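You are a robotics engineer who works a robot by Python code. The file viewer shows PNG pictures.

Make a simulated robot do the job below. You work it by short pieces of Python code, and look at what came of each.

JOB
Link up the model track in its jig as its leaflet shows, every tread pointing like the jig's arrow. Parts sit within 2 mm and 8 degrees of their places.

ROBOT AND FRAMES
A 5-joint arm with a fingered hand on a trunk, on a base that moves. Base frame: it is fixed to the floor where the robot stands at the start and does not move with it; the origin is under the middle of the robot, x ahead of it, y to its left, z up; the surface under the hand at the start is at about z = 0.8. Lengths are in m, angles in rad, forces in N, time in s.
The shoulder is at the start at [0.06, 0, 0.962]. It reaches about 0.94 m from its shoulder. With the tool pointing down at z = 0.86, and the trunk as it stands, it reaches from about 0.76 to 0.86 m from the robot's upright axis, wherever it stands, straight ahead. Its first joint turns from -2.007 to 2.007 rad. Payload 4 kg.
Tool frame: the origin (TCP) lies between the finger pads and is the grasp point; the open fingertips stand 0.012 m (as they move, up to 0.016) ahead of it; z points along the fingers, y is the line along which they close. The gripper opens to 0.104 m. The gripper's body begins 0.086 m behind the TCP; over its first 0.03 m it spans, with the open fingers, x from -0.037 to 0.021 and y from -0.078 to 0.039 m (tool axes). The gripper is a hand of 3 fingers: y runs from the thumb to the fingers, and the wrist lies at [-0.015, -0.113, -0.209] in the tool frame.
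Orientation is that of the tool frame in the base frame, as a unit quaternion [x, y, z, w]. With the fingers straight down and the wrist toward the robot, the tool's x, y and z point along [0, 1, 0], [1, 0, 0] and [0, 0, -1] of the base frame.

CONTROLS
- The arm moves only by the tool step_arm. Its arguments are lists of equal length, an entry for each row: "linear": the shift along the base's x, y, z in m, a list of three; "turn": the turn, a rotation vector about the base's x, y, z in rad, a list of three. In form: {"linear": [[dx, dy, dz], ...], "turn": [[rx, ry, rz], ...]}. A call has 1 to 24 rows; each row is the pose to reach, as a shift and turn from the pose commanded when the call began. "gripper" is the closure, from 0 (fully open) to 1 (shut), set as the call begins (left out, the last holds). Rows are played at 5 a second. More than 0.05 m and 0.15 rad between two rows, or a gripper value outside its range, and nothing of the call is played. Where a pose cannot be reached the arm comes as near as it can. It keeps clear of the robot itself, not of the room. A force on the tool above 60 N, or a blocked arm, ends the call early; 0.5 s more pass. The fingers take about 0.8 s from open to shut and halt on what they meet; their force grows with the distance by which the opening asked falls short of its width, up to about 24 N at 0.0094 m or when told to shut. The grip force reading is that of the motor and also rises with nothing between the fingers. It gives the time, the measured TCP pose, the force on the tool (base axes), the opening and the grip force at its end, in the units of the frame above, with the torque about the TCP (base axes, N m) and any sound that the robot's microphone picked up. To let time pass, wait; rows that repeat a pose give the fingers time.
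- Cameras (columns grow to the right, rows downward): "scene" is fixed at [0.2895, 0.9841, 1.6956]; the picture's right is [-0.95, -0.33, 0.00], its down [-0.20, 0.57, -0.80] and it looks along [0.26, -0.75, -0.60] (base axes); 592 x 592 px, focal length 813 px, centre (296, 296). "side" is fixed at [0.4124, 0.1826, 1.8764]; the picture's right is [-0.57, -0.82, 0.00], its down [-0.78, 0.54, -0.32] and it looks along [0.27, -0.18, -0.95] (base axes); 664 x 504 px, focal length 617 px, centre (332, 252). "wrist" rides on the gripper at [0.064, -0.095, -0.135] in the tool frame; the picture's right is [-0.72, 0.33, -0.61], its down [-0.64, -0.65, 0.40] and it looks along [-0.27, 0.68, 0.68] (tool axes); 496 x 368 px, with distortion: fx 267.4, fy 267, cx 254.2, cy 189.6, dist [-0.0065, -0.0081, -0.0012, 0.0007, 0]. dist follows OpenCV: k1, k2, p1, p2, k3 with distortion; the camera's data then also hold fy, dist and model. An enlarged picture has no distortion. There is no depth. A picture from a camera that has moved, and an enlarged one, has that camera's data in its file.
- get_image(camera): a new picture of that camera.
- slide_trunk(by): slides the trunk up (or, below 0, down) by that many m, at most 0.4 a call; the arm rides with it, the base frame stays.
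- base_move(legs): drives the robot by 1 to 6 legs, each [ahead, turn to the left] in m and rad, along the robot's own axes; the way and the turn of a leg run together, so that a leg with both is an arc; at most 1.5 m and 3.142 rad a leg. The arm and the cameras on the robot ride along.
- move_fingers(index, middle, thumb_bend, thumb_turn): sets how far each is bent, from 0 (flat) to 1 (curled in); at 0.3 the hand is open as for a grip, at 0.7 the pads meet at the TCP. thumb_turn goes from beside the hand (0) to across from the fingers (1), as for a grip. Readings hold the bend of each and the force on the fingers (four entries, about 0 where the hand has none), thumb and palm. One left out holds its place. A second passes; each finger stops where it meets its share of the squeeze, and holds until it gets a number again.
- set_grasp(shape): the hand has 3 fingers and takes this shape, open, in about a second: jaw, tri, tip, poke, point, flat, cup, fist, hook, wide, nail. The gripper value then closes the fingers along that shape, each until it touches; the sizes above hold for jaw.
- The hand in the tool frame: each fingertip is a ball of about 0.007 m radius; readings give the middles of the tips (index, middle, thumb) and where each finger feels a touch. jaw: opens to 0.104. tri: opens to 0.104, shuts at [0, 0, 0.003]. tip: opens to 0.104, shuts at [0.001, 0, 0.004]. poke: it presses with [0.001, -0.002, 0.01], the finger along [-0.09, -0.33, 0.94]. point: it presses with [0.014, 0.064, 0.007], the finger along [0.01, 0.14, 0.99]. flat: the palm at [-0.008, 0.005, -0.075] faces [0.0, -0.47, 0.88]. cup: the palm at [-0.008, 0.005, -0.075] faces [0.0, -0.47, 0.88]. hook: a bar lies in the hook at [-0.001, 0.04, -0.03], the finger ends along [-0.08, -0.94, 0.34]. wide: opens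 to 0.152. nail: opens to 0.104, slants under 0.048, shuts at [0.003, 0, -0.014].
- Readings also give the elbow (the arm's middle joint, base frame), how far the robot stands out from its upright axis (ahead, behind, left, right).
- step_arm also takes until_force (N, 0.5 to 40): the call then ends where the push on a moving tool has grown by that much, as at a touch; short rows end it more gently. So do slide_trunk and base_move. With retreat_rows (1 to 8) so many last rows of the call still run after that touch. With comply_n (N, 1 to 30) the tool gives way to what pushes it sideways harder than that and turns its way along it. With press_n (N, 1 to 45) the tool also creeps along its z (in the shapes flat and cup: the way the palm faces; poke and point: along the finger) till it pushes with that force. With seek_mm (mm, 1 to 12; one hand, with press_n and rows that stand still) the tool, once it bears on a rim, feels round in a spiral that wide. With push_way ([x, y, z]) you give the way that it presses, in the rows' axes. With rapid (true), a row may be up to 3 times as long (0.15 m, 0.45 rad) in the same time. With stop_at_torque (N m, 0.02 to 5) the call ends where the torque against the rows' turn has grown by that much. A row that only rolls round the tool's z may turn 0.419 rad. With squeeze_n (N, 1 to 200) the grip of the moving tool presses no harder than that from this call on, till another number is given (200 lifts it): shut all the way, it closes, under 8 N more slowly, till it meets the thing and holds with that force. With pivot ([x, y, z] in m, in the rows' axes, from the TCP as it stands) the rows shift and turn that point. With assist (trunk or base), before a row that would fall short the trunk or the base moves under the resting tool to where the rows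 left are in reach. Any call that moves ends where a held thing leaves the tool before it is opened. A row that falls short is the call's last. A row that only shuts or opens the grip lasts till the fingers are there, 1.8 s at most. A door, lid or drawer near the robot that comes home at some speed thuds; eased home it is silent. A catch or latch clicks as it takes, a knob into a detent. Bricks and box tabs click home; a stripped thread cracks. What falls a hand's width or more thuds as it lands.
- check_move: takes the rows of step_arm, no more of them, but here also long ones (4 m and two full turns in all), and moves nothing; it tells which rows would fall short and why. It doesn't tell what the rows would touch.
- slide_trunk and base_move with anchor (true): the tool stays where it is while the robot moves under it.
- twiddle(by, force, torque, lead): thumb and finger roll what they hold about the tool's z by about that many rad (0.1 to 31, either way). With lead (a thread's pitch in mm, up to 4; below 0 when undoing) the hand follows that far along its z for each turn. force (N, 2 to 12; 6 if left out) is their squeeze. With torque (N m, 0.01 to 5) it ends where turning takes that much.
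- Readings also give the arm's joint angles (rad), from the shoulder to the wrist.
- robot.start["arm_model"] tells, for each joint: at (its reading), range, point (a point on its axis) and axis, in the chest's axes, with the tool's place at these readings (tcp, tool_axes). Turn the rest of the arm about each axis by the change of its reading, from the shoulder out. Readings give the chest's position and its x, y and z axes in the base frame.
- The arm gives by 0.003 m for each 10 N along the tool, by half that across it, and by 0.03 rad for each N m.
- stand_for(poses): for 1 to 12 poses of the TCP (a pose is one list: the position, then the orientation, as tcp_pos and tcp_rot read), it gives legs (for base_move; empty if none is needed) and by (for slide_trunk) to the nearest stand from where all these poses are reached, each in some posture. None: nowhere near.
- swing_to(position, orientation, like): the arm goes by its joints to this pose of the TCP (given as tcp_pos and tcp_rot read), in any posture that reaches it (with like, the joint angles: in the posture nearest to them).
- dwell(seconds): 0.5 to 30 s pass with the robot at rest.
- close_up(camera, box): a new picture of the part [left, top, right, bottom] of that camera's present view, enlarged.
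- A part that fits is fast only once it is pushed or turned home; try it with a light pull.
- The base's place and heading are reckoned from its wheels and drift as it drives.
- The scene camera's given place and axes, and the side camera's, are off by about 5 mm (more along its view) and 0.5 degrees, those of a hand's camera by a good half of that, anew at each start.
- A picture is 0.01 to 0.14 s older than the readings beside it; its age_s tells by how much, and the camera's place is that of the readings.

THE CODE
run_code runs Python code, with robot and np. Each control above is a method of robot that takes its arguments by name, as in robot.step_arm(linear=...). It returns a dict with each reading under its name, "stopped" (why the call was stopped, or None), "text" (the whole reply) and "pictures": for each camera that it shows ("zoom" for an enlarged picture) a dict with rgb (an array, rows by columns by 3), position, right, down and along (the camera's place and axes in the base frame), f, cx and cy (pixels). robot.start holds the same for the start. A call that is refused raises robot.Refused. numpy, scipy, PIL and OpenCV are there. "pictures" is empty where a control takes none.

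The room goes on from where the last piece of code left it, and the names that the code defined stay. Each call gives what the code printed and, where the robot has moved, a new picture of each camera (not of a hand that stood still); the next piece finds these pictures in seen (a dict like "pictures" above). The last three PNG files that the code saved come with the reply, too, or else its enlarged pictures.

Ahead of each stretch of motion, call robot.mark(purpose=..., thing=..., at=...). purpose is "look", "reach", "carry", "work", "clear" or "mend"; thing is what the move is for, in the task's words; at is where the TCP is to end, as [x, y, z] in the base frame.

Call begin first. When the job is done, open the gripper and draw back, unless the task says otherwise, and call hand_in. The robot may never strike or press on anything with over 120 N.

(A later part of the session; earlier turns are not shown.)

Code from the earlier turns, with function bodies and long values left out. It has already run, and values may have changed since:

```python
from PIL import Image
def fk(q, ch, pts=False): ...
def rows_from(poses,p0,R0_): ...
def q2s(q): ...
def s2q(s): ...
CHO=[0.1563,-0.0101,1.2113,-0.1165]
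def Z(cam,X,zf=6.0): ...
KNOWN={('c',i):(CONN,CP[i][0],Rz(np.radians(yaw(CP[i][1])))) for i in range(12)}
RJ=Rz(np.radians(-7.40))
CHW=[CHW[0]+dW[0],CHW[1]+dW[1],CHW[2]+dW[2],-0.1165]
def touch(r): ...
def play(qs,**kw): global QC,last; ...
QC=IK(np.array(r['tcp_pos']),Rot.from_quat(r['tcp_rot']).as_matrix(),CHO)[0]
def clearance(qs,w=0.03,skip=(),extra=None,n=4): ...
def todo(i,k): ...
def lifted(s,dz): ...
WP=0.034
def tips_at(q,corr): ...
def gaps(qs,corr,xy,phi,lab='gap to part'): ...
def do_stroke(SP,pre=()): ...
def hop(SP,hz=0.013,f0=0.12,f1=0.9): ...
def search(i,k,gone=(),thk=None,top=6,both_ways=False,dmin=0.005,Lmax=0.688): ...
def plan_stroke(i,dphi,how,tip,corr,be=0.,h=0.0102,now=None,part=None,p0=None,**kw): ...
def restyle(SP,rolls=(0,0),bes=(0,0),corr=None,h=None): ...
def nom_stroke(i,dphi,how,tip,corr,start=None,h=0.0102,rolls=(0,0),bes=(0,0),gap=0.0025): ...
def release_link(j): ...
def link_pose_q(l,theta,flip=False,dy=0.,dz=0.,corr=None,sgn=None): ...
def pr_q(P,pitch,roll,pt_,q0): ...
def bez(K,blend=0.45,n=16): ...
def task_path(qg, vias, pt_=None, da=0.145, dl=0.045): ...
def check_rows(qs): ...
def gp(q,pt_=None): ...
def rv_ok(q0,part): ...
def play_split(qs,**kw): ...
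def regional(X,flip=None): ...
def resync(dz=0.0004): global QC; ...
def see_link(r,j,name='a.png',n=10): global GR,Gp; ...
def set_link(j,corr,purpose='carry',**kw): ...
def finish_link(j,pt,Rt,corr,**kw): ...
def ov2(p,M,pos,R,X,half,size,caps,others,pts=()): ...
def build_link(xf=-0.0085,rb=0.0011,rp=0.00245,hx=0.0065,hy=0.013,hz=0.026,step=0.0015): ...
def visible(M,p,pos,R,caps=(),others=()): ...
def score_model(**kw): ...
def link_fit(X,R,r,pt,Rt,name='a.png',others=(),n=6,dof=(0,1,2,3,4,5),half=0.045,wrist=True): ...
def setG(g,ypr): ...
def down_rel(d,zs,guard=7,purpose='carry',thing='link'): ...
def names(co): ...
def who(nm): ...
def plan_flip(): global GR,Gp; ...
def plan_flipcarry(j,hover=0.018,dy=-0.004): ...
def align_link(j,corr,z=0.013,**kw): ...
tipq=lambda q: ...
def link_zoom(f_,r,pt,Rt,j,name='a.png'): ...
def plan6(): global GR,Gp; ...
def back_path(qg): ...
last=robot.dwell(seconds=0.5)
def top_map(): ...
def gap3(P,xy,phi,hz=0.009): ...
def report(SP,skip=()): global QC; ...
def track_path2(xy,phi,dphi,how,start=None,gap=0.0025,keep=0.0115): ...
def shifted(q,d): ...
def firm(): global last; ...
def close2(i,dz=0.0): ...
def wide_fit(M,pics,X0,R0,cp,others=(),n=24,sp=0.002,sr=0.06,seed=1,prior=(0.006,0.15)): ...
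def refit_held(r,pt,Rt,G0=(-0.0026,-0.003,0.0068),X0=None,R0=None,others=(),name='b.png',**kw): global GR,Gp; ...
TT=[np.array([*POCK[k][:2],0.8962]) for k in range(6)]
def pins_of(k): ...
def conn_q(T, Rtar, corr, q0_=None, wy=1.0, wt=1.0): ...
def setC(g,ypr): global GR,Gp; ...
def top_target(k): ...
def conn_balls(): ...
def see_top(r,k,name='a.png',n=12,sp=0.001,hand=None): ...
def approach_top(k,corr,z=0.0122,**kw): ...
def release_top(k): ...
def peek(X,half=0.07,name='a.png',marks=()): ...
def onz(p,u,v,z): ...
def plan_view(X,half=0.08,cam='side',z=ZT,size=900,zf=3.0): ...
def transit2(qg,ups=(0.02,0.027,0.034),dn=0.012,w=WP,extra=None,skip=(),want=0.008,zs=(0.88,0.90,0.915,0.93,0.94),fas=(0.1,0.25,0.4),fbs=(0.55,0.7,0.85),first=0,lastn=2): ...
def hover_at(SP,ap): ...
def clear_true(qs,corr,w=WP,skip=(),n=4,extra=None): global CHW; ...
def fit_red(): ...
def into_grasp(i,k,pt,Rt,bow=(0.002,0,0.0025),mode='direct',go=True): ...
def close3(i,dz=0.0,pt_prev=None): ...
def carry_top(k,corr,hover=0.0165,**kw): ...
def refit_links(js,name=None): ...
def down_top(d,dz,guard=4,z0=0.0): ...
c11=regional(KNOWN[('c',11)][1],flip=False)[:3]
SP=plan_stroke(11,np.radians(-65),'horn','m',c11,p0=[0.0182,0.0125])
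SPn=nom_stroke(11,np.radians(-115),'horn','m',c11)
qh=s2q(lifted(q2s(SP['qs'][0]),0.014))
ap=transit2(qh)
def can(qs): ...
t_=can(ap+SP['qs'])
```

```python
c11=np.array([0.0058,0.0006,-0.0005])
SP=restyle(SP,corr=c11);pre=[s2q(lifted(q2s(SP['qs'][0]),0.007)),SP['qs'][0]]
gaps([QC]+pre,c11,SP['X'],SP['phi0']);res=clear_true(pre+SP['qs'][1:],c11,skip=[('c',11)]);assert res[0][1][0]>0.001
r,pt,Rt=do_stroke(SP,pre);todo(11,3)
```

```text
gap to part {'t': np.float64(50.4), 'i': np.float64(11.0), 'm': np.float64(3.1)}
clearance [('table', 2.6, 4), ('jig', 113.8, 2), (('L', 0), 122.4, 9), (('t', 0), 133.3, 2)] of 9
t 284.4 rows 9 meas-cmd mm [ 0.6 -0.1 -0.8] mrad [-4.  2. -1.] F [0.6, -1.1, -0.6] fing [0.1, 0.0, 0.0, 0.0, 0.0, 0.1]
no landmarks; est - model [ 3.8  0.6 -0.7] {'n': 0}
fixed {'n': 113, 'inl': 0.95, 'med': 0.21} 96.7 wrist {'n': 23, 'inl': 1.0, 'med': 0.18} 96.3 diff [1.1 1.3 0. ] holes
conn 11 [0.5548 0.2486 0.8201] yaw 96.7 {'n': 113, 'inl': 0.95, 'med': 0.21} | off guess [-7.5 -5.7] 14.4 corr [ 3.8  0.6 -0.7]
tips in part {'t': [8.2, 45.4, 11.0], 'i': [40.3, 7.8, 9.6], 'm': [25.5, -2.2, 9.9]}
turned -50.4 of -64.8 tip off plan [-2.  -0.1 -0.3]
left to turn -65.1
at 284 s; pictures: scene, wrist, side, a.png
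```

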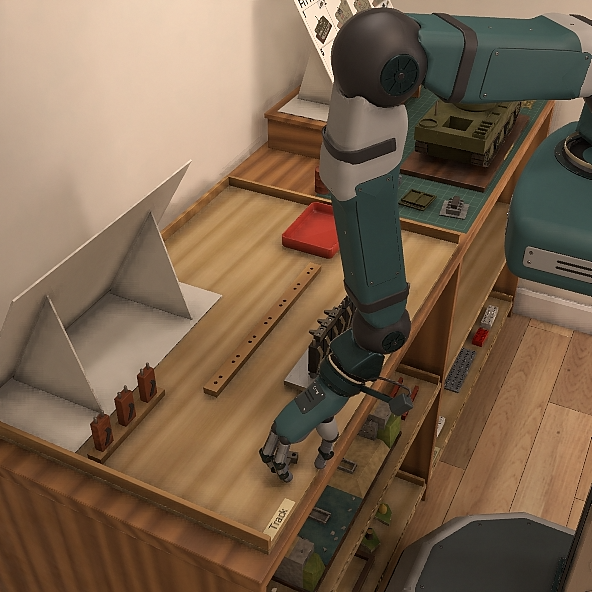

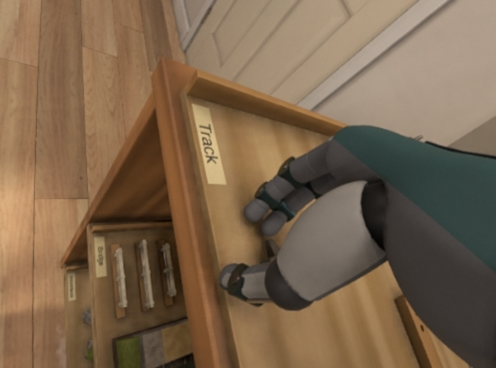

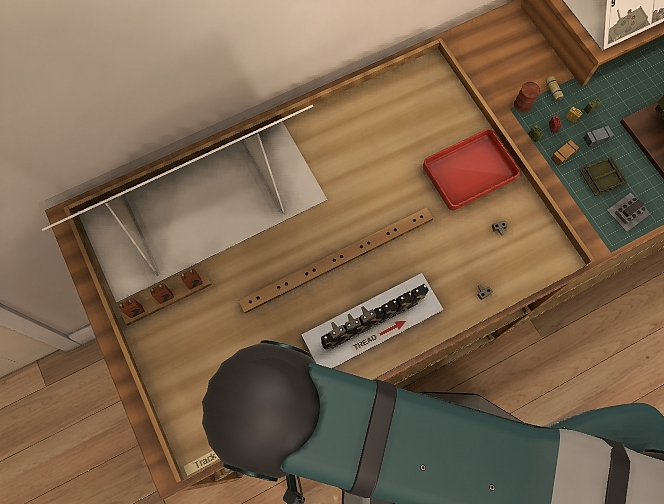

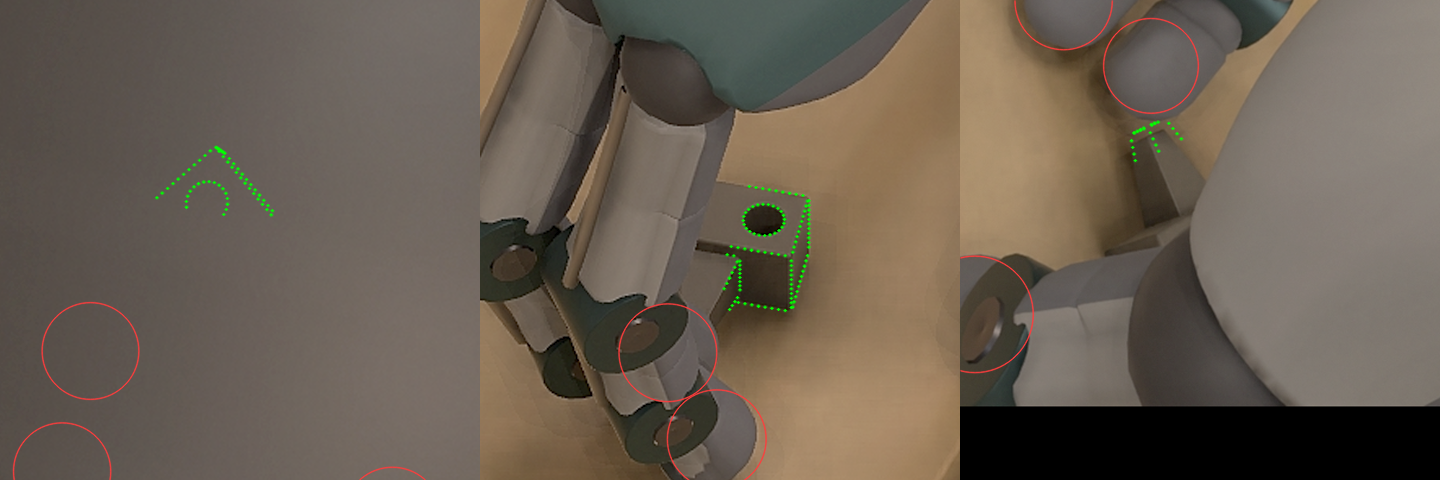

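```python
c11=np.array([0.0046,0.0012,-0.0006])
SP=nom_stroke(11,np.radians(-60),'front','t',c11,h=0.0105);report(SP);print(SP['W'][::28].round(3).tolist())
pre=hop(SP);res=clear_true(pre+SP['qs'][1:],c11,skip=[('c',11)]);print(len(pre),[ (KNOWN[('c',11)][2].T@(tips_at(q,c11)['t']-KNOWN[('c',11)][1])*1000).round(0).tolist() for q in pre])
```

```text
len 45.1 turn -60.4 +- 3.3 ends [0.5621 0.2752] ball in part [-13.    9.6] +- [0.3 2. ]
   i [13.1, 13.3, 13.7, 13.2, 11.4, 9.9, 9.2, 9.1, 9.7, 10.6, 11.5, 12.9, 14.6, 16.7]
   m [19.2, 18.3, 16.8, 15.5, 14.9, 14.5, 14.8, 14.7, 12.9, 11.4, 10.6, 10.3, 10.7, 11.6]
   turn [-1, -6, -10, -15, -19, -24, -28, -33, -37, -42, -46, -51, -55, -60]
clearance [('table', 2.6, 7), (('L', 0), 99.1, 1), ('jig', 102.2, 1), (('t', 0), 111.2, 1), (('L', 1), 120.8, 1)] of 7
[[0.547, 0.232], [0.544, 0.24], [0.541, 0.249], [0.541, 0.258], [0.542, 0.267], [0.546, 0.275]]
gap to part {'t': np.float64(1.8), 'i': np.float64(9.6), 'm': np.float64(0.4)}
clearance [('table', 2.0, 12), (('L', 0), 95.7, 5), ('jig', 100.1, 5), (('t', 0), 107.9, 5)] of 12
5 [[6.0, 40.0, 16.0], [-4.0, 25.0, 17.0], [-11.0, 15.0, 17.0], [-14.0, 11.0, 10.0], [-16.0, 10.0, 4.0]]
at 284 s; pictures: none, as the robot has not moved
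```

```python
r,pt,Rt=do_stroke(SP,pre)
for k_ in (3,4,5): todo(11,k_)
```

```text
t 287.2 rows 12 meas-cmd mm [ 1.9 -1.3 -0.3] mrad [-2.  1. -2.] F [-0.7, -0.2, -0.3] fing [0.0, 0.0, 0.0, 0.1, 0.0, 0.0]
no landmarks; est - model [ 4.6 -0.7 -0.1] {'n': 0}
fixed {'n': 227, 'inl': 0.89, 'med': 0.26} 36.4 wrist {'n': 86, 'inl': 0.98, 'med': 0.22} 36.5 diff [0.4 1.  0. ] plan
conn 11 [0.5611 0.2754 0.8201] yaw 36.4 {'n': 306, 'inl': 0.92, 'med': 0.24} | off guess [-1.   0.3] 0.2 corr [ 5.   0.3 -0.1]
tips in part {'t': [-12.5, 8.0, 11.1], 'i': [36.2, 16.4, 9.8], 'm': [37.3, -1.4, 10.1]}
turned -60.2 of -60.4 tip off plan [ 0.3 -0.8  0.6]
left to turn -2.6
left to turn 1.9
left to turn 6.4
at 287 s; pictures: scene, wrist, side, a.png
```

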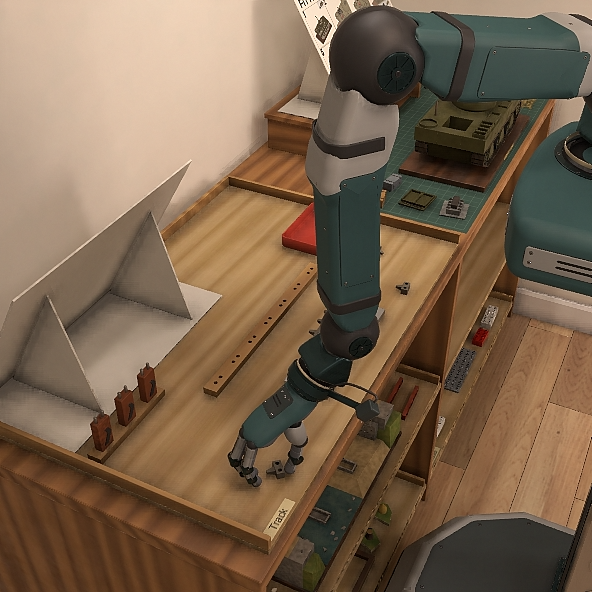

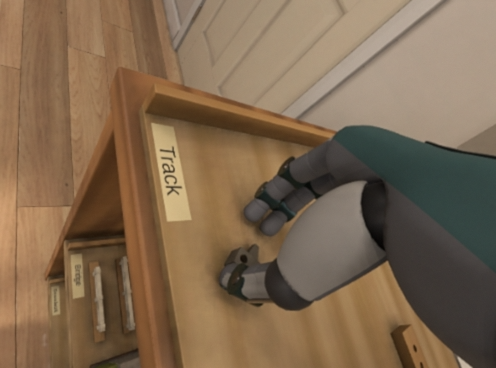

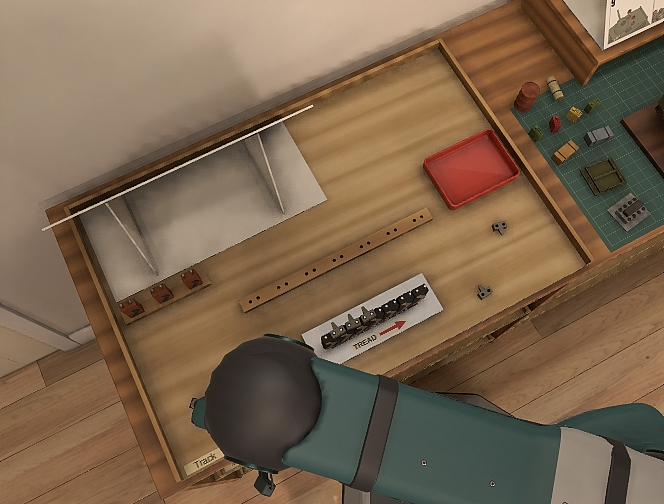

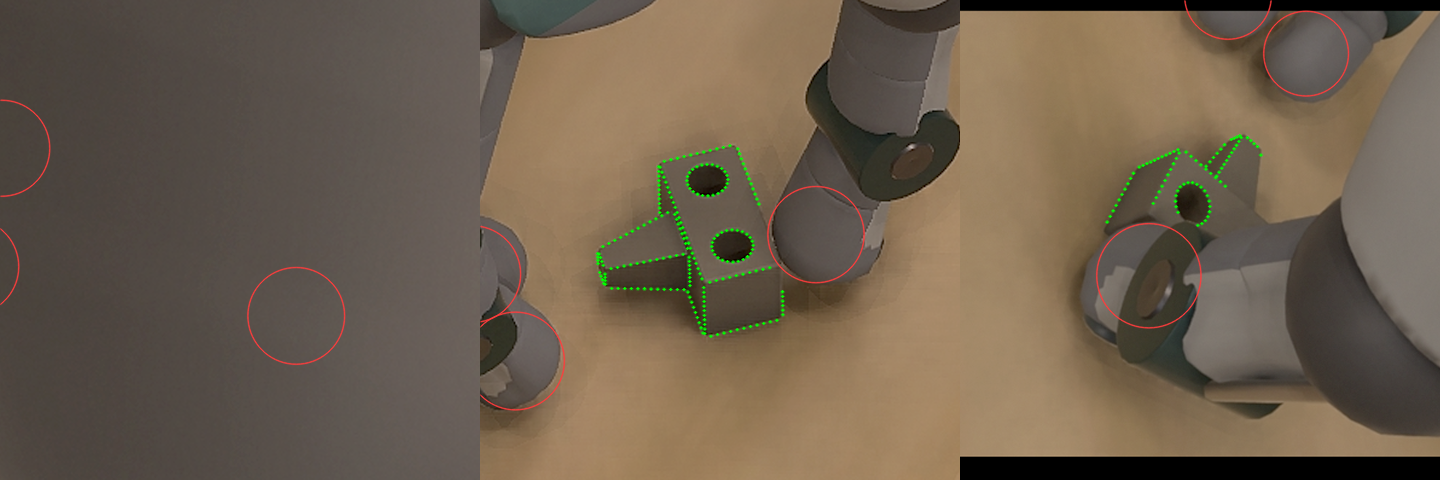

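```python
refit_links((3,4,5))
for k_ in (3,4): print(k_,((pins_of(k_)-TT[k_])@RJ*1000).round(1).tolist())
r,pt,Rt=into_grasp(11,3,pt,Rt,bow=(0,0,0))
```

```text
3 {'n': 305, 'inl': 0.94, 'med': 0.15} moved [-0.2 -0.1 -0.2] off target (jig axes) mm [ 0.41 -0.03  0.  ] ypr [-2.4 -0.1 -0.3]
4 {'n': 333, 'inl': 0.97, 'med': 0.16} moved [0.  0.5 0. ] off target (jig axes) mm [0.52 0.45 0.  ] ypr [ 0.5 -0.  -0.8]
5 {'n': 348, 'inl': 0.95, 'med': 0.16} moved [-0.  -0.1  0. ] off target (jig axes) mm [ 0.38 -0.21  0.05] ypr [ 1.2 -0.  -0.1]
3 [[-0.2, 6.6, 4.9], [0.2, -5.9, 4.8]]
4 [[0.3, 7.1, 5.0], [0.3, -6.9, 4.9]]
tilt 2.7 for 3.3 mismatch -1.7 corr [ 4.3  0.3 -0.3]
gap to part {'t': np.float64(4.5), 'i': np.float64(5.6), 'm': np.float64(6.4)}
clearance [('table', 1.4, 2), (('L', 0), 118.5, 2), ('jig', 131.0, 2), (('t', 0), 131.7, 2)] of 2
t 288.1 rows 2 meas-cmd mm [ 1.9 -0.6 -0.3] mrad [-4. -2.  1.] F [0.2, 0.1, -0.3] fing [0.1, 0.0, 0.0, 0.0, 0.0, 0.0]
no landmarks; est - model [4.7 0.3 0.2] {'n': 0}
fixed {'n': 237, 'inl': 0.92, 'med': 0.23} 36.3 wrist {'n': 150, 'inl': 0.96, 'med': 0.24} 36.6 diff [-0.   0.4  0. ] shape
conn 11 [0.5611 0.2754 0.8201] yaw 36.4 {'n': 387, 'inl': 0.94, 'med': 0.24} | off guess [0. 0.] 0.0 corr [4.6 0.7 0.2]
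tips in part {'t': [-19.3, 3.5, 10.9], 'i': [29.9, 7.9, 10.0], 'm': [29.5, -9.9, 9.5]}
part in jaw [-2.59 -5.5   7.75] yaw,pitch,roll [1.6 0.1 0.1]
at 288 s; pictures: scene, wrist, side, a.png
```

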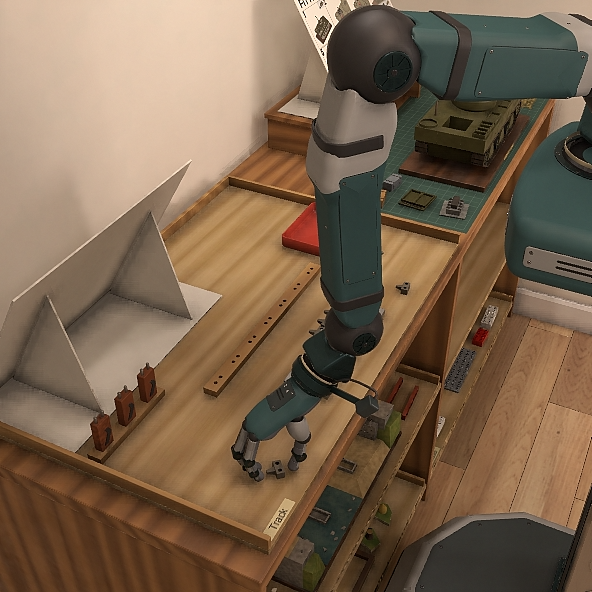

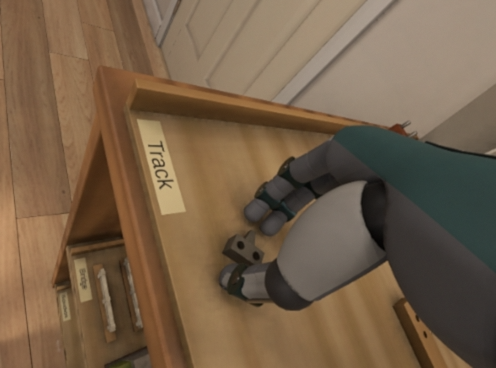

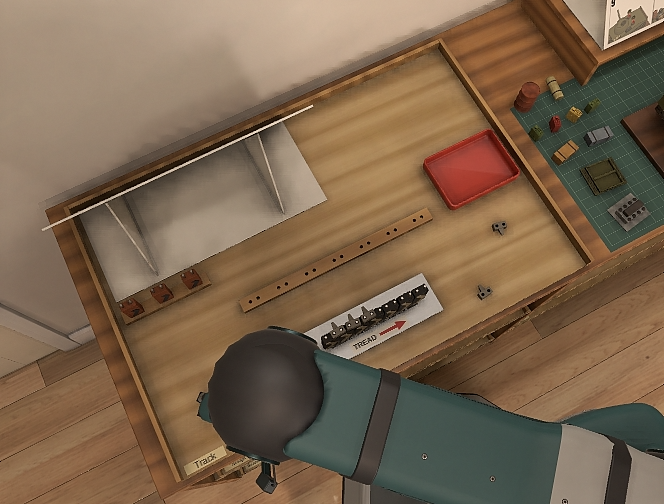

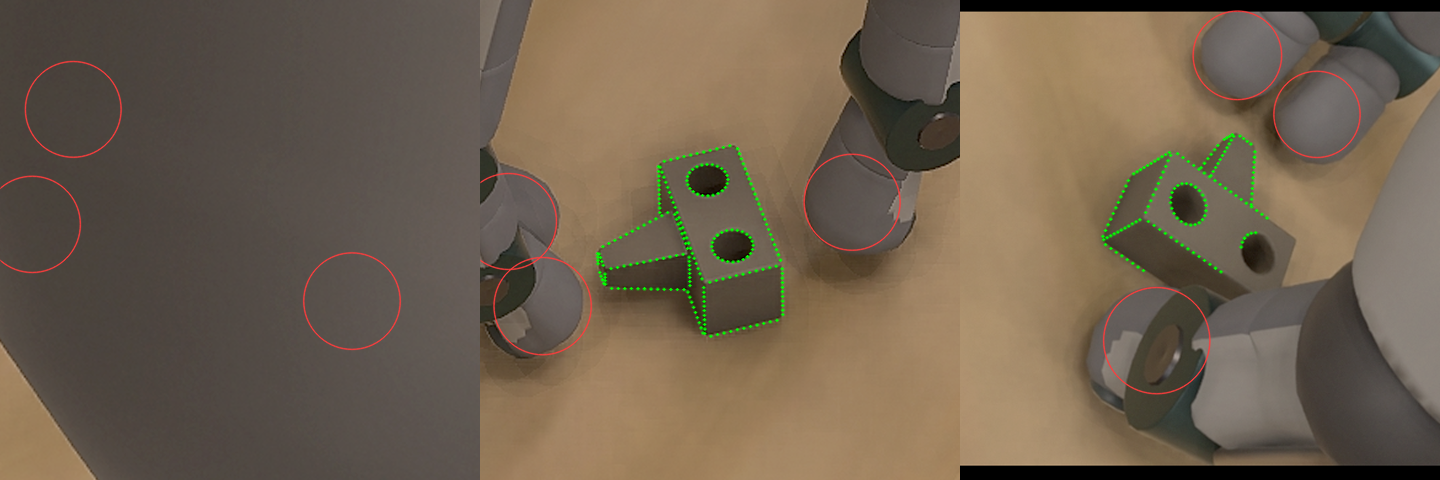

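```python
r,pt,Rt,f_=close3(11,0.0,pt)
```

```text
t 289.8 rows 3 meas-cmd mm [ 2.1 -0.4 -0.2] mrad [-2. -3.  1.] F [-0.6, -0.4, 1.2] fing [3.6, 2.7, 0.0, 0.1, 6.1, 0.1]
touch [[0.0031, 0.0037, 0.0042], [-0.0073, 0.0032, 0.0053], [-0.0001, -0.0119, 0.0041]]
0.0065 10.0
grip 9.7 [7.4, 6.2, 0.1, 0.1, 10.7, 0.0] [[0.0036, 0.0033, 0.0038], [-0.0067, 0.0031, 0.0051], [0.0, -0.011, 0.0045]]
no landmarks; est - model [4.6 0.3 0.2] {'n': 0}
{'n': 185, 'inl': 0.88, 'med': 0.24} part in jaw [-0.14 -5.86  4.42] yaw,pitch,roll [-2.4  5.6  0.2]
[0.5595 0.2771 0.8236]
at 290 s; pictures: scene, wrist, side, b.png
```

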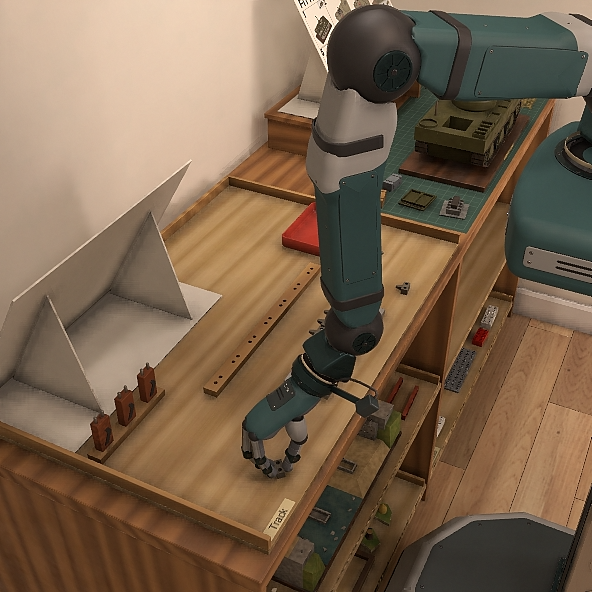

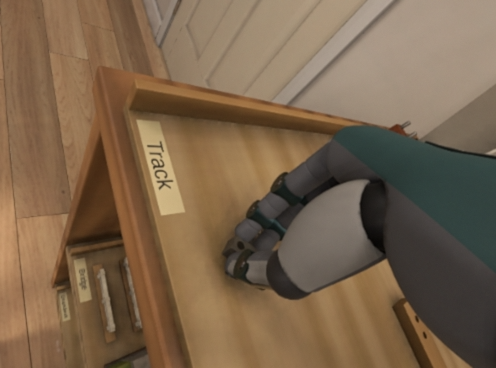

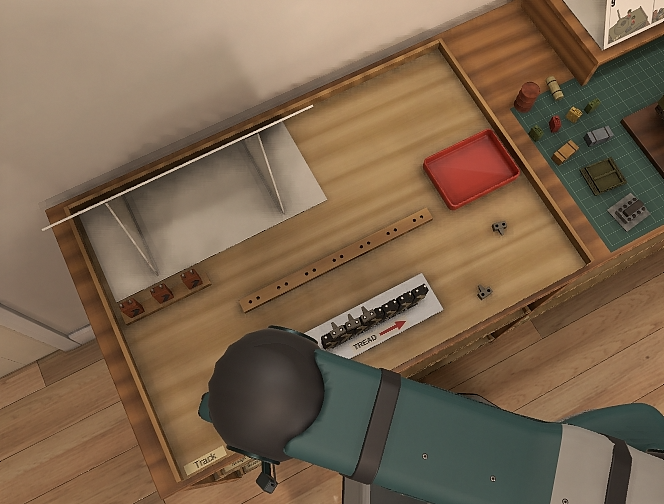

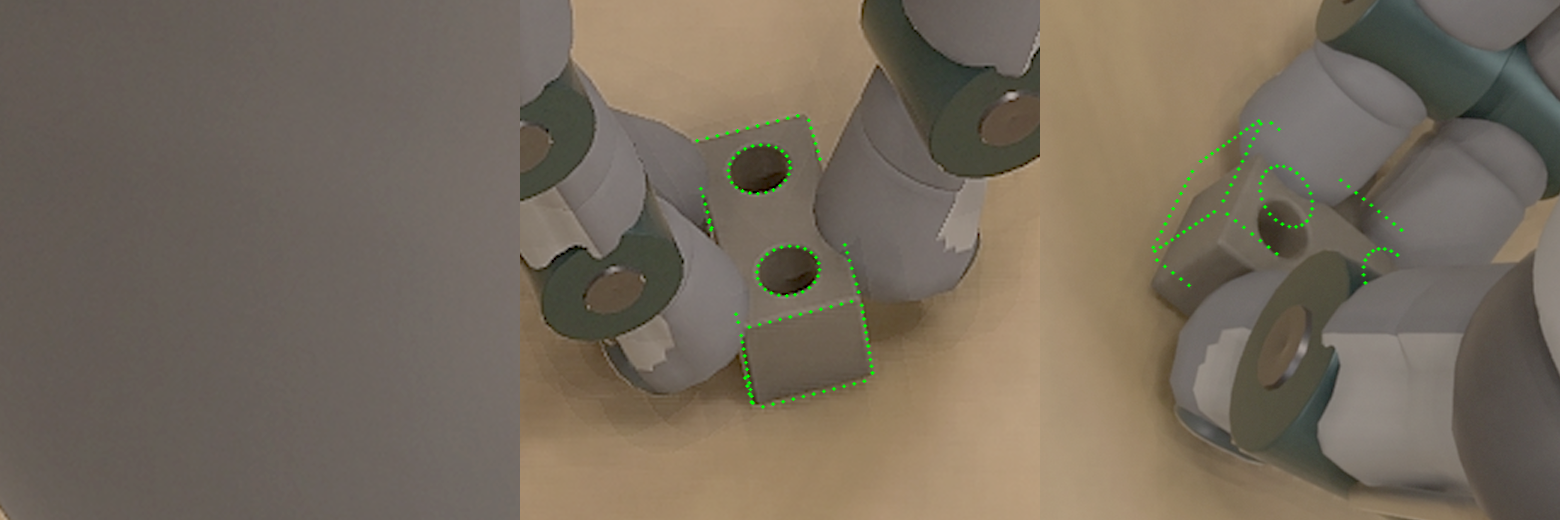

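```python
o_=Z('scene',f_[0])['position'];d_=f_[0]-o_;X_0=o_+d_*(0.8207-o_[2])/d_[2]
f_=refit_held(r,pt,Rt,X0=X_0,R0=f_[1],n=6,sp=0.0004,sr=0.02,prior=(0.0015,0.1));print(f_[0].round(4))
C11=KNOWN.pop(('c',11))
qs,res=carry_top(3,np.array([0.0032,-0.0002,-0.0003]))
```

```text
{'n': 187, 'inl': 0.78, 'med': 0.44} part in jaw [-2.85 -6.71  7.39] yaw,pitch,roll [-1.7  6.5 -0.1]
[0.5602 0.2745 0.8205]
ypr at place [ 0.7 -0.  -0.6] target yaw 1.2 [-0.07  1.07  2.48 -1.16  0.05]
transit (0.02, 0.926, 0.45, 0.7) mid clearance 10.1 rows 11
clearance [(('L', 3), 4.3, 11), (('L', 4), 4.6, 11), (('t', 2), 7.1, 11), ('table', 7.2, 1), (('t', 0), 10.1, 7), (('t', 1), 10.8, 7)] of 11
[[0.556, 0.273, 0.837], [0.566, 0.247, 0.855], [0.576, 0.209, 0.876], [0.583, 0.171, 0.898], [0.586, 0.132, 0.915], [0.584, 0.088, 0.92], [0.577, 0.045, 0.92], [0.569, 0.012, 0.921], [0.562, -0.007, 0.921], [0.557, -0.018, 0.92], [0.556, -0.019, 0.913]]
at 290 s; pictures: b.png
```

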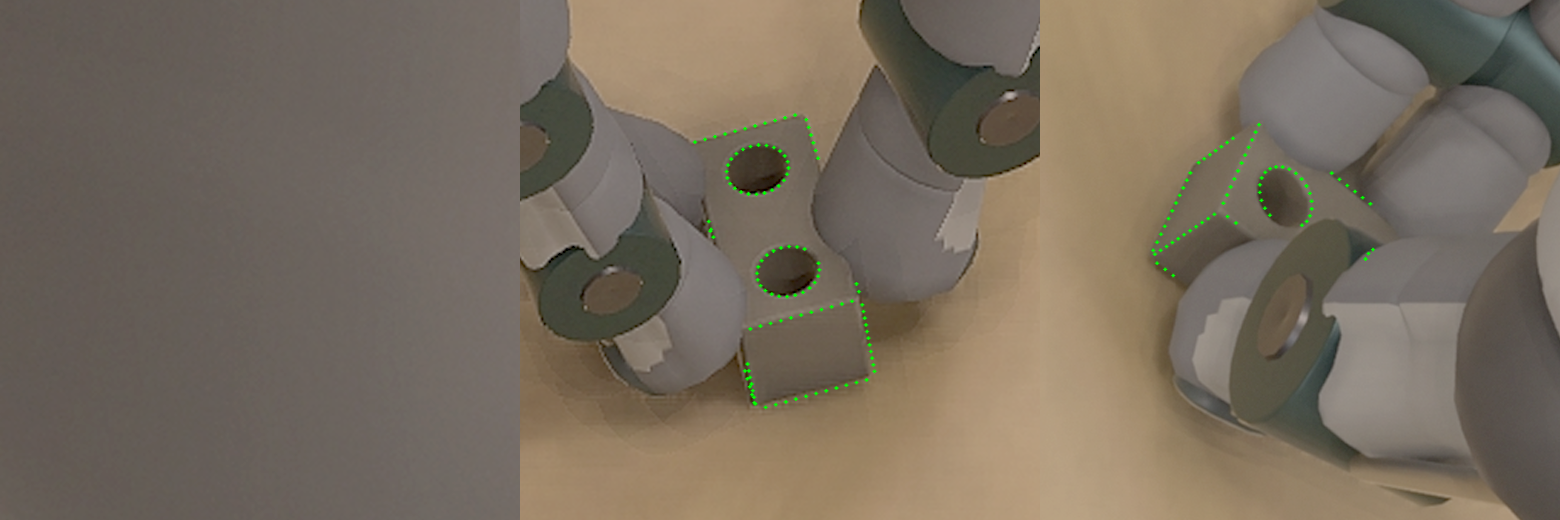

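```python
robot.mark(purpose='carry',thing='connector',at=fk(qs[-1],CHW)[0].tolist())
r=play(qs);touch(r);pt,Rt,f_,D=see_top(r,3,sp=0.0007)
```

```text
t 292.9 rows 11 meas-cmd mm [0.3 0.9 0. ] mrad [ 2. -1.  2.] F [-0.1, -0.5, 0.1] fing [5.7, 5.0, 0.0, 0.0, 9.5, 0.1]
touch [[0.0052, 0.0021, 0.0038], [-0.009, 0.0018, 0.0047], [-0.0002, -0.0113, 0.0042]]
hand - model mm [ 3.4  1.2 -0.6] - est [-0.  -0.1 -0.1] mrad [-2. -1.  3.] {'n': 3230.0, 'inl': 0.69, 'med': 0.45, 'used': [('t', 1), ('L', 6), ('j', 0.1), ('p', 3), ('j', 0.05)]}
{'n': 239, 'inl': 0.75, 'med': 0.43} part in jaw [-2.57 -6.9   7.75] yaw,pitch,roll [-1.7  5.9  0.8]
  hole mouths from pin tips (x,y,z mm) [[0.0, 2.0, 4.9], [-0.1, 1.4, 5.0]] ypr [ 0.9 -0.8  0.2]
at 293 s; pictures: scene, wrist, side, a.png
```

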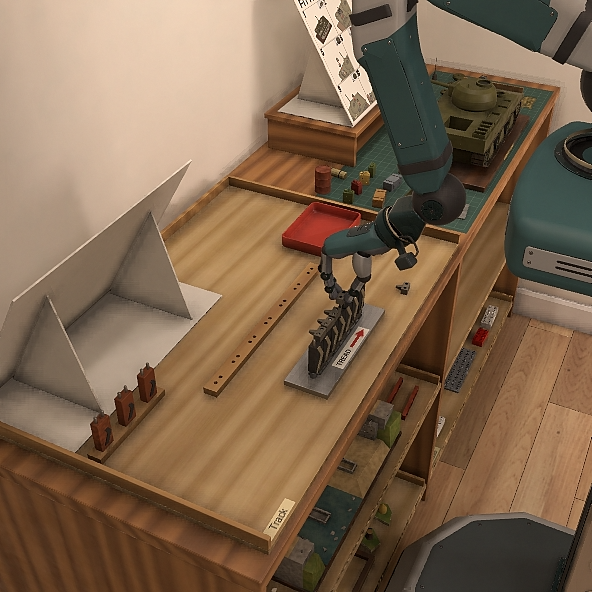

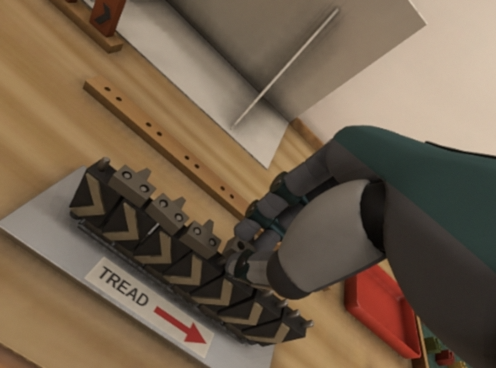

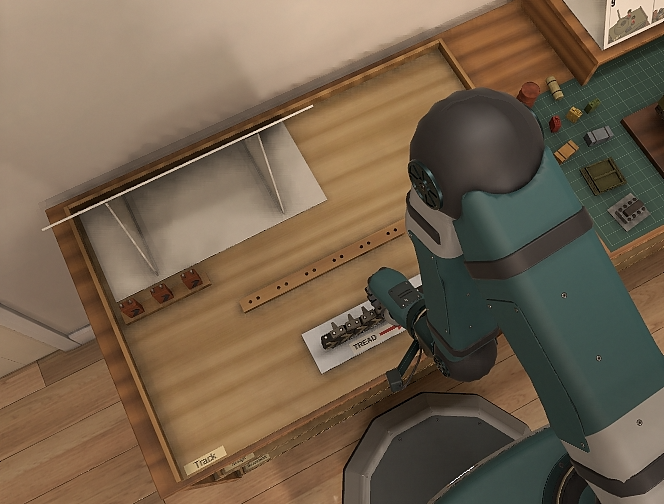

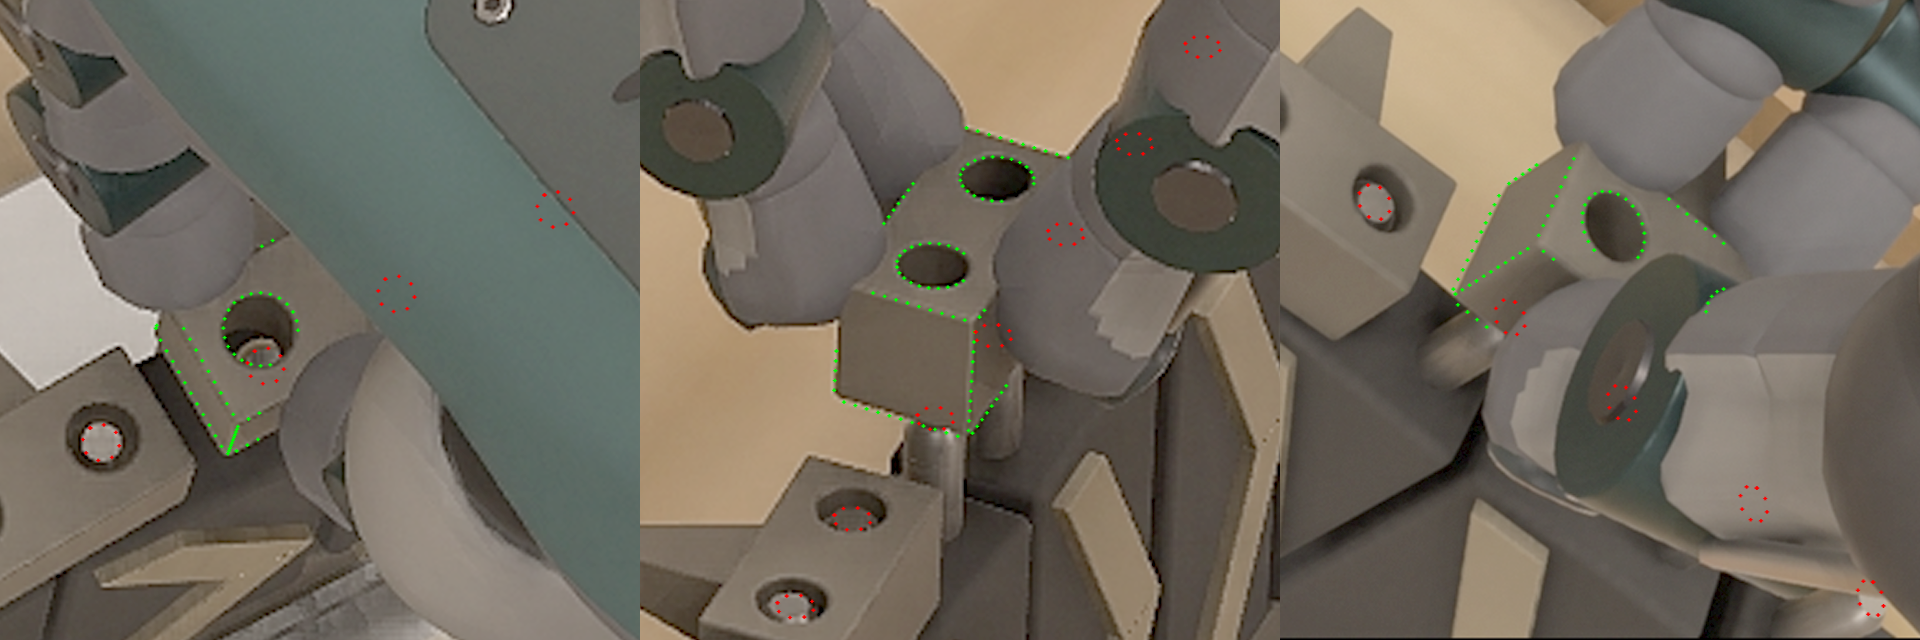

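```python
r,pt,Rt,f_,D=approach_top(3,np.array([0.0033,0.0011,-0.0005]))
```

```text
ypr [ 1.  -0.  -0.2] dq [  3.   4. -11.  19. -11.]
t 293.5 rows 2 meas-cmd mm [ 1.3 -0.2 -0.3] mrad [ 4. -2. -5.] F [0.2, -0.5, -1.6] fing [5.7, 4.9, 0.0, 0.1, 9.5, 0.0]
hand - model mm [ 3.4  0.7 -0.8] - est [-0.1  0.  -0.1] mrad [ 2. -0. -2.] {'n': 3203.0, 'inl': 0.68, 'med': 0.48, 'used': [('t', 1), ('L', 6), ('j', 0.1), ('p', 3), ('j', 0.05)]}
{'n': 238, 'inl': 0.86, 'med': 0.3} part in jaw [-2.42 -7.1   7.11] yaw,pitch,roll [-1.9  5.8  0.7]
  hole mouths from pin tips (x,y,z mm) [[0.0, 0.1, 1.6], [-0.2, -0.5, 1.8]] ypr [ 0.6 -0.1 -0.1]
at 294 s; pictures: scene, wrist, side, a.png
```

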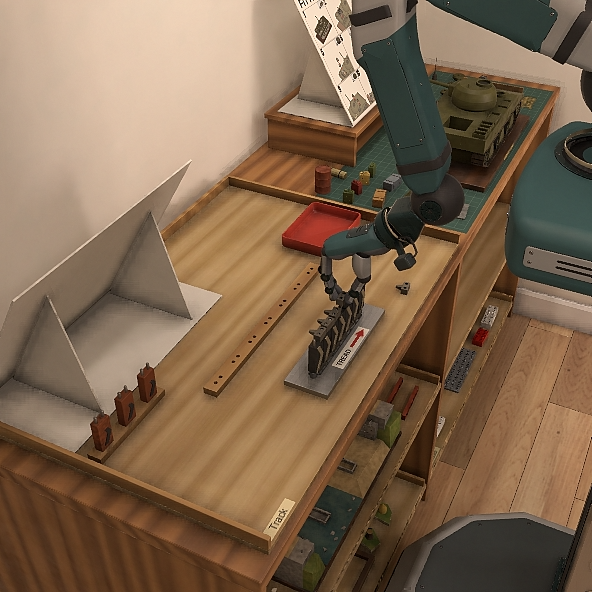

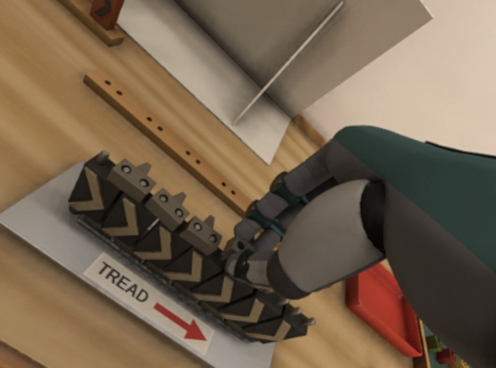

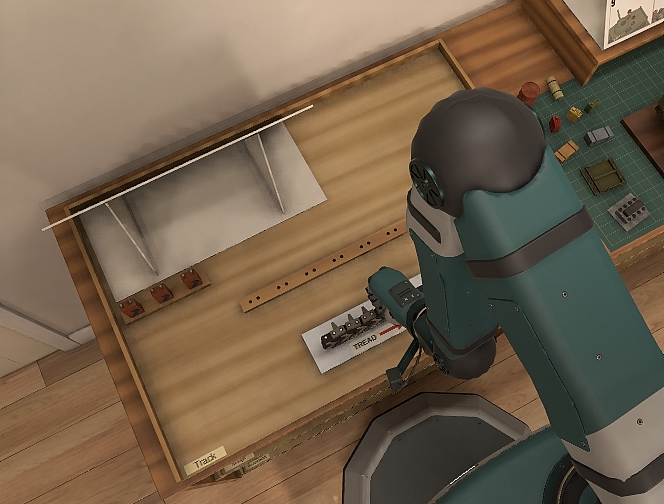

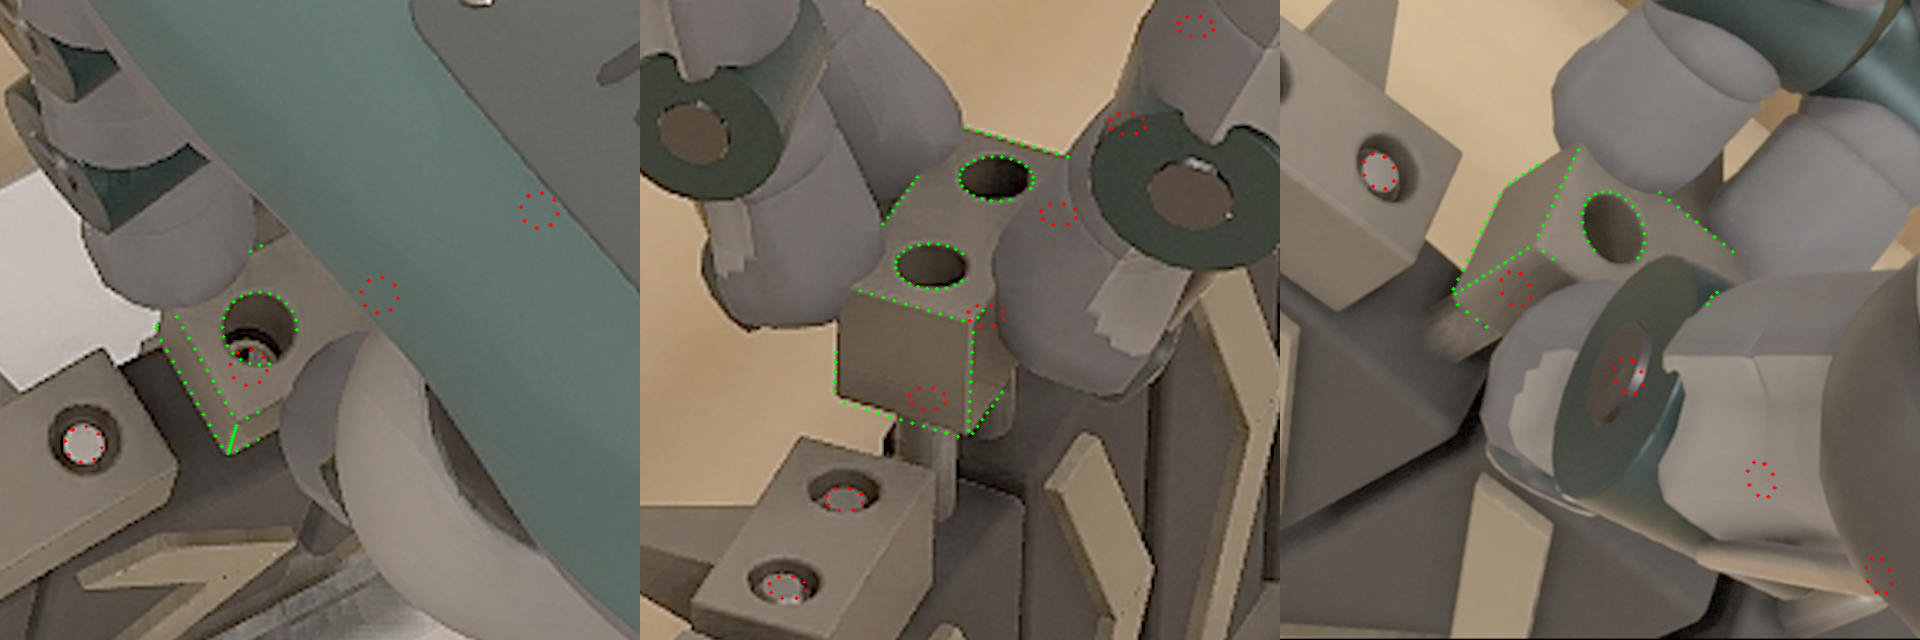

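```python
r=down_top((0.0001,0.0),0.0117,z0=0.001);pt,Rt,f_,D=see_top(r,3,name='b.png',sp=0.0007)
if D[:,2].max()<-8: r,pt,Rt=release_top(3)
```

```text
STOPPED stopped in row 4: the force on the tool changed by as much as was asked; the commanded pose now lies on the row's line, as far along as the tool got []
t 294.8 rows 5 meas-cmd mm [-0. -0.  0.] mrad [ 0. -0.  0.] F [-0.2, 0.6, -0.9] fing [6.0, 5.5, 0.0, 0.1, 10.2, 0.0]
touch [[0.0051, 0.0024, 0.0045], [-0.0091, 0.0025, 0.0037], [-0.0003, -0.0107, 0.0039]]
resync [-1.   1.6  0.4]
hand - model mm [4.3 0.1 0.2] - est [0.1 0.5 0.5] mrad [ 1. -1. -3.] {'n': 3153.0, 'inl': 0.67, 'med': 0.51, 'used': [('t', 1), ('L', 6), ('j', 0.1), ('p', 3), ('j', 0.05)]}
{'n': 220, 'inl': 0.89, 'med': 0.31} part in jaw [-2.55 -6.86  7.23] yaw,pitch,roll [-1.9  6.4  0.6]
  hole mouths from pin tips (x,y,z mm) [[1.3, -0.6, -1.0], [1.0, -1.1, -0.7]] ypr [ 0.6  0.4 -0.3]
at 295 s; pictures: scene, wrist, side, b.png
```

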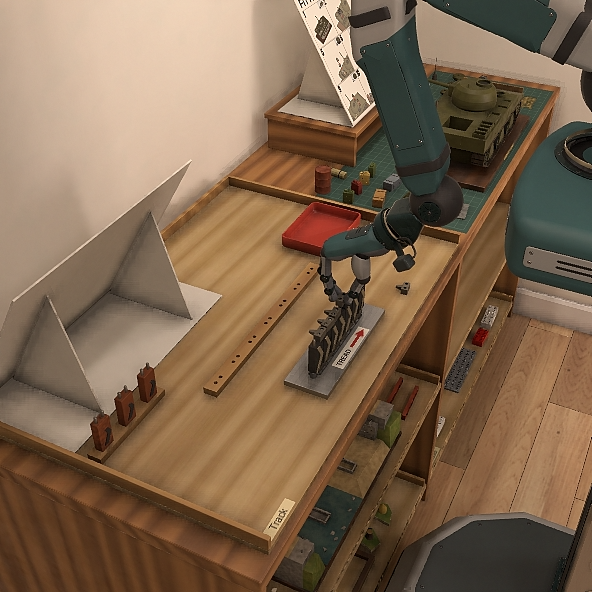

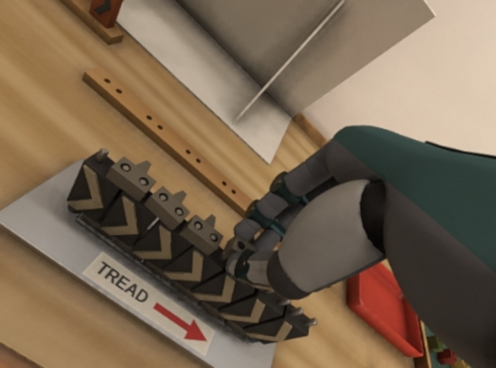

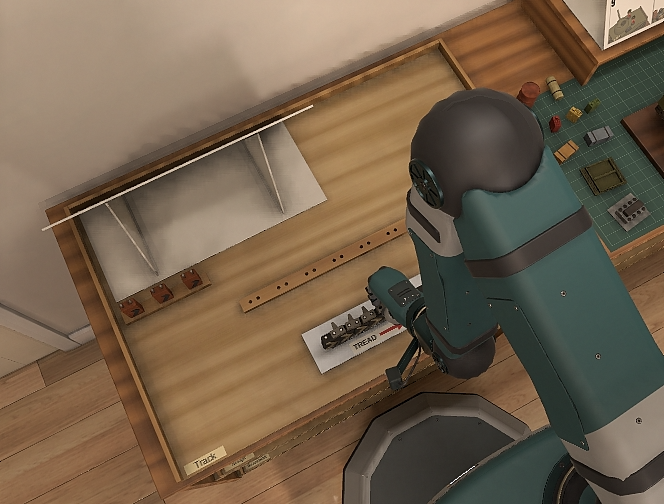

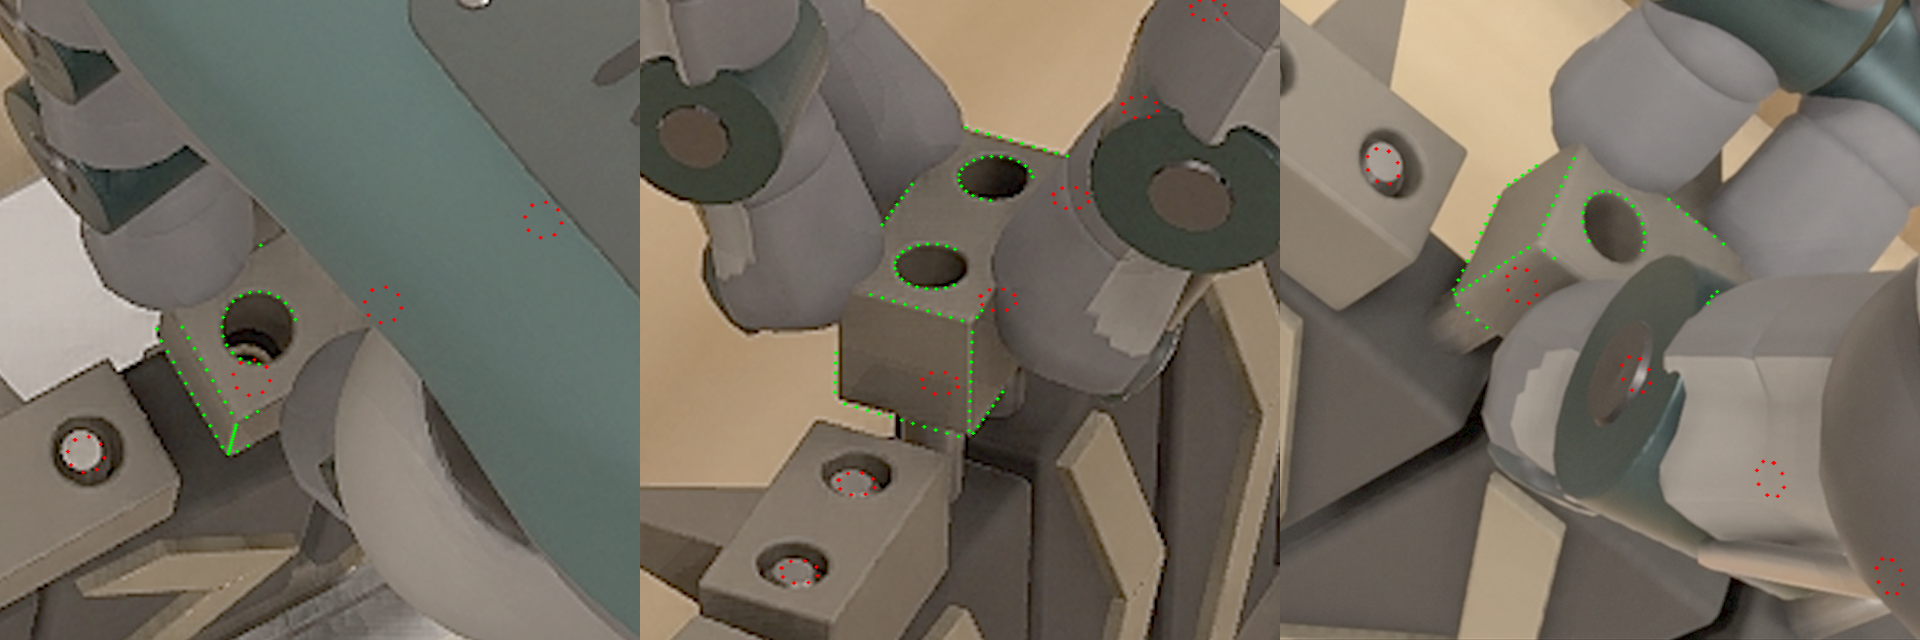

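```python
robot.mark(purpose='mend',thing='connector',at=(np.array(last['tcp_pos'])+[-0.001,0.001,0]).tolist())
r=play([shifted(QC,RJ@np.array([-0.0011,0.0008,0.0002]))]);pt,Rt,f_,D=see_top(r,3,sp=0.0007)
```

```text
t 295.4 rows 1 meas-cmd mm [ 1.4 -0.3 -1.2] mrad [ 4. -2. -7.] F [0.9, 0.0, 0.3] fing [6.1, 5.6, 0.0, 0.1, 10.1, 0.0]
hand - model mm [ 4.1 -0.1 -0. ] - est [ 0.3 -0.3  0.8] mrad [ 0.  1. -5.] {'n': 3217.0, 'inl': 0.65, 'med': 0.52, 'used': [('t', 1), ('L', 6), ('j', 0.1), ('p', 3), ('j', 0.05)]}
{'n': 212, 'inl': 0.78, 'med': 0.33} part in jaw [-2.84 -6.65  7.44] yaw,pitch,roll [-1.4  5.7  0.7]
  hole mouths from pin tips (x,y,z mm) [[0.2, -0.3, -1.1], [0.1, -0.8, -0.9]] ypr [ 1.2 -0.1 -0.4]
at 295 s; pictures: scene, wrist, side, a.png
```

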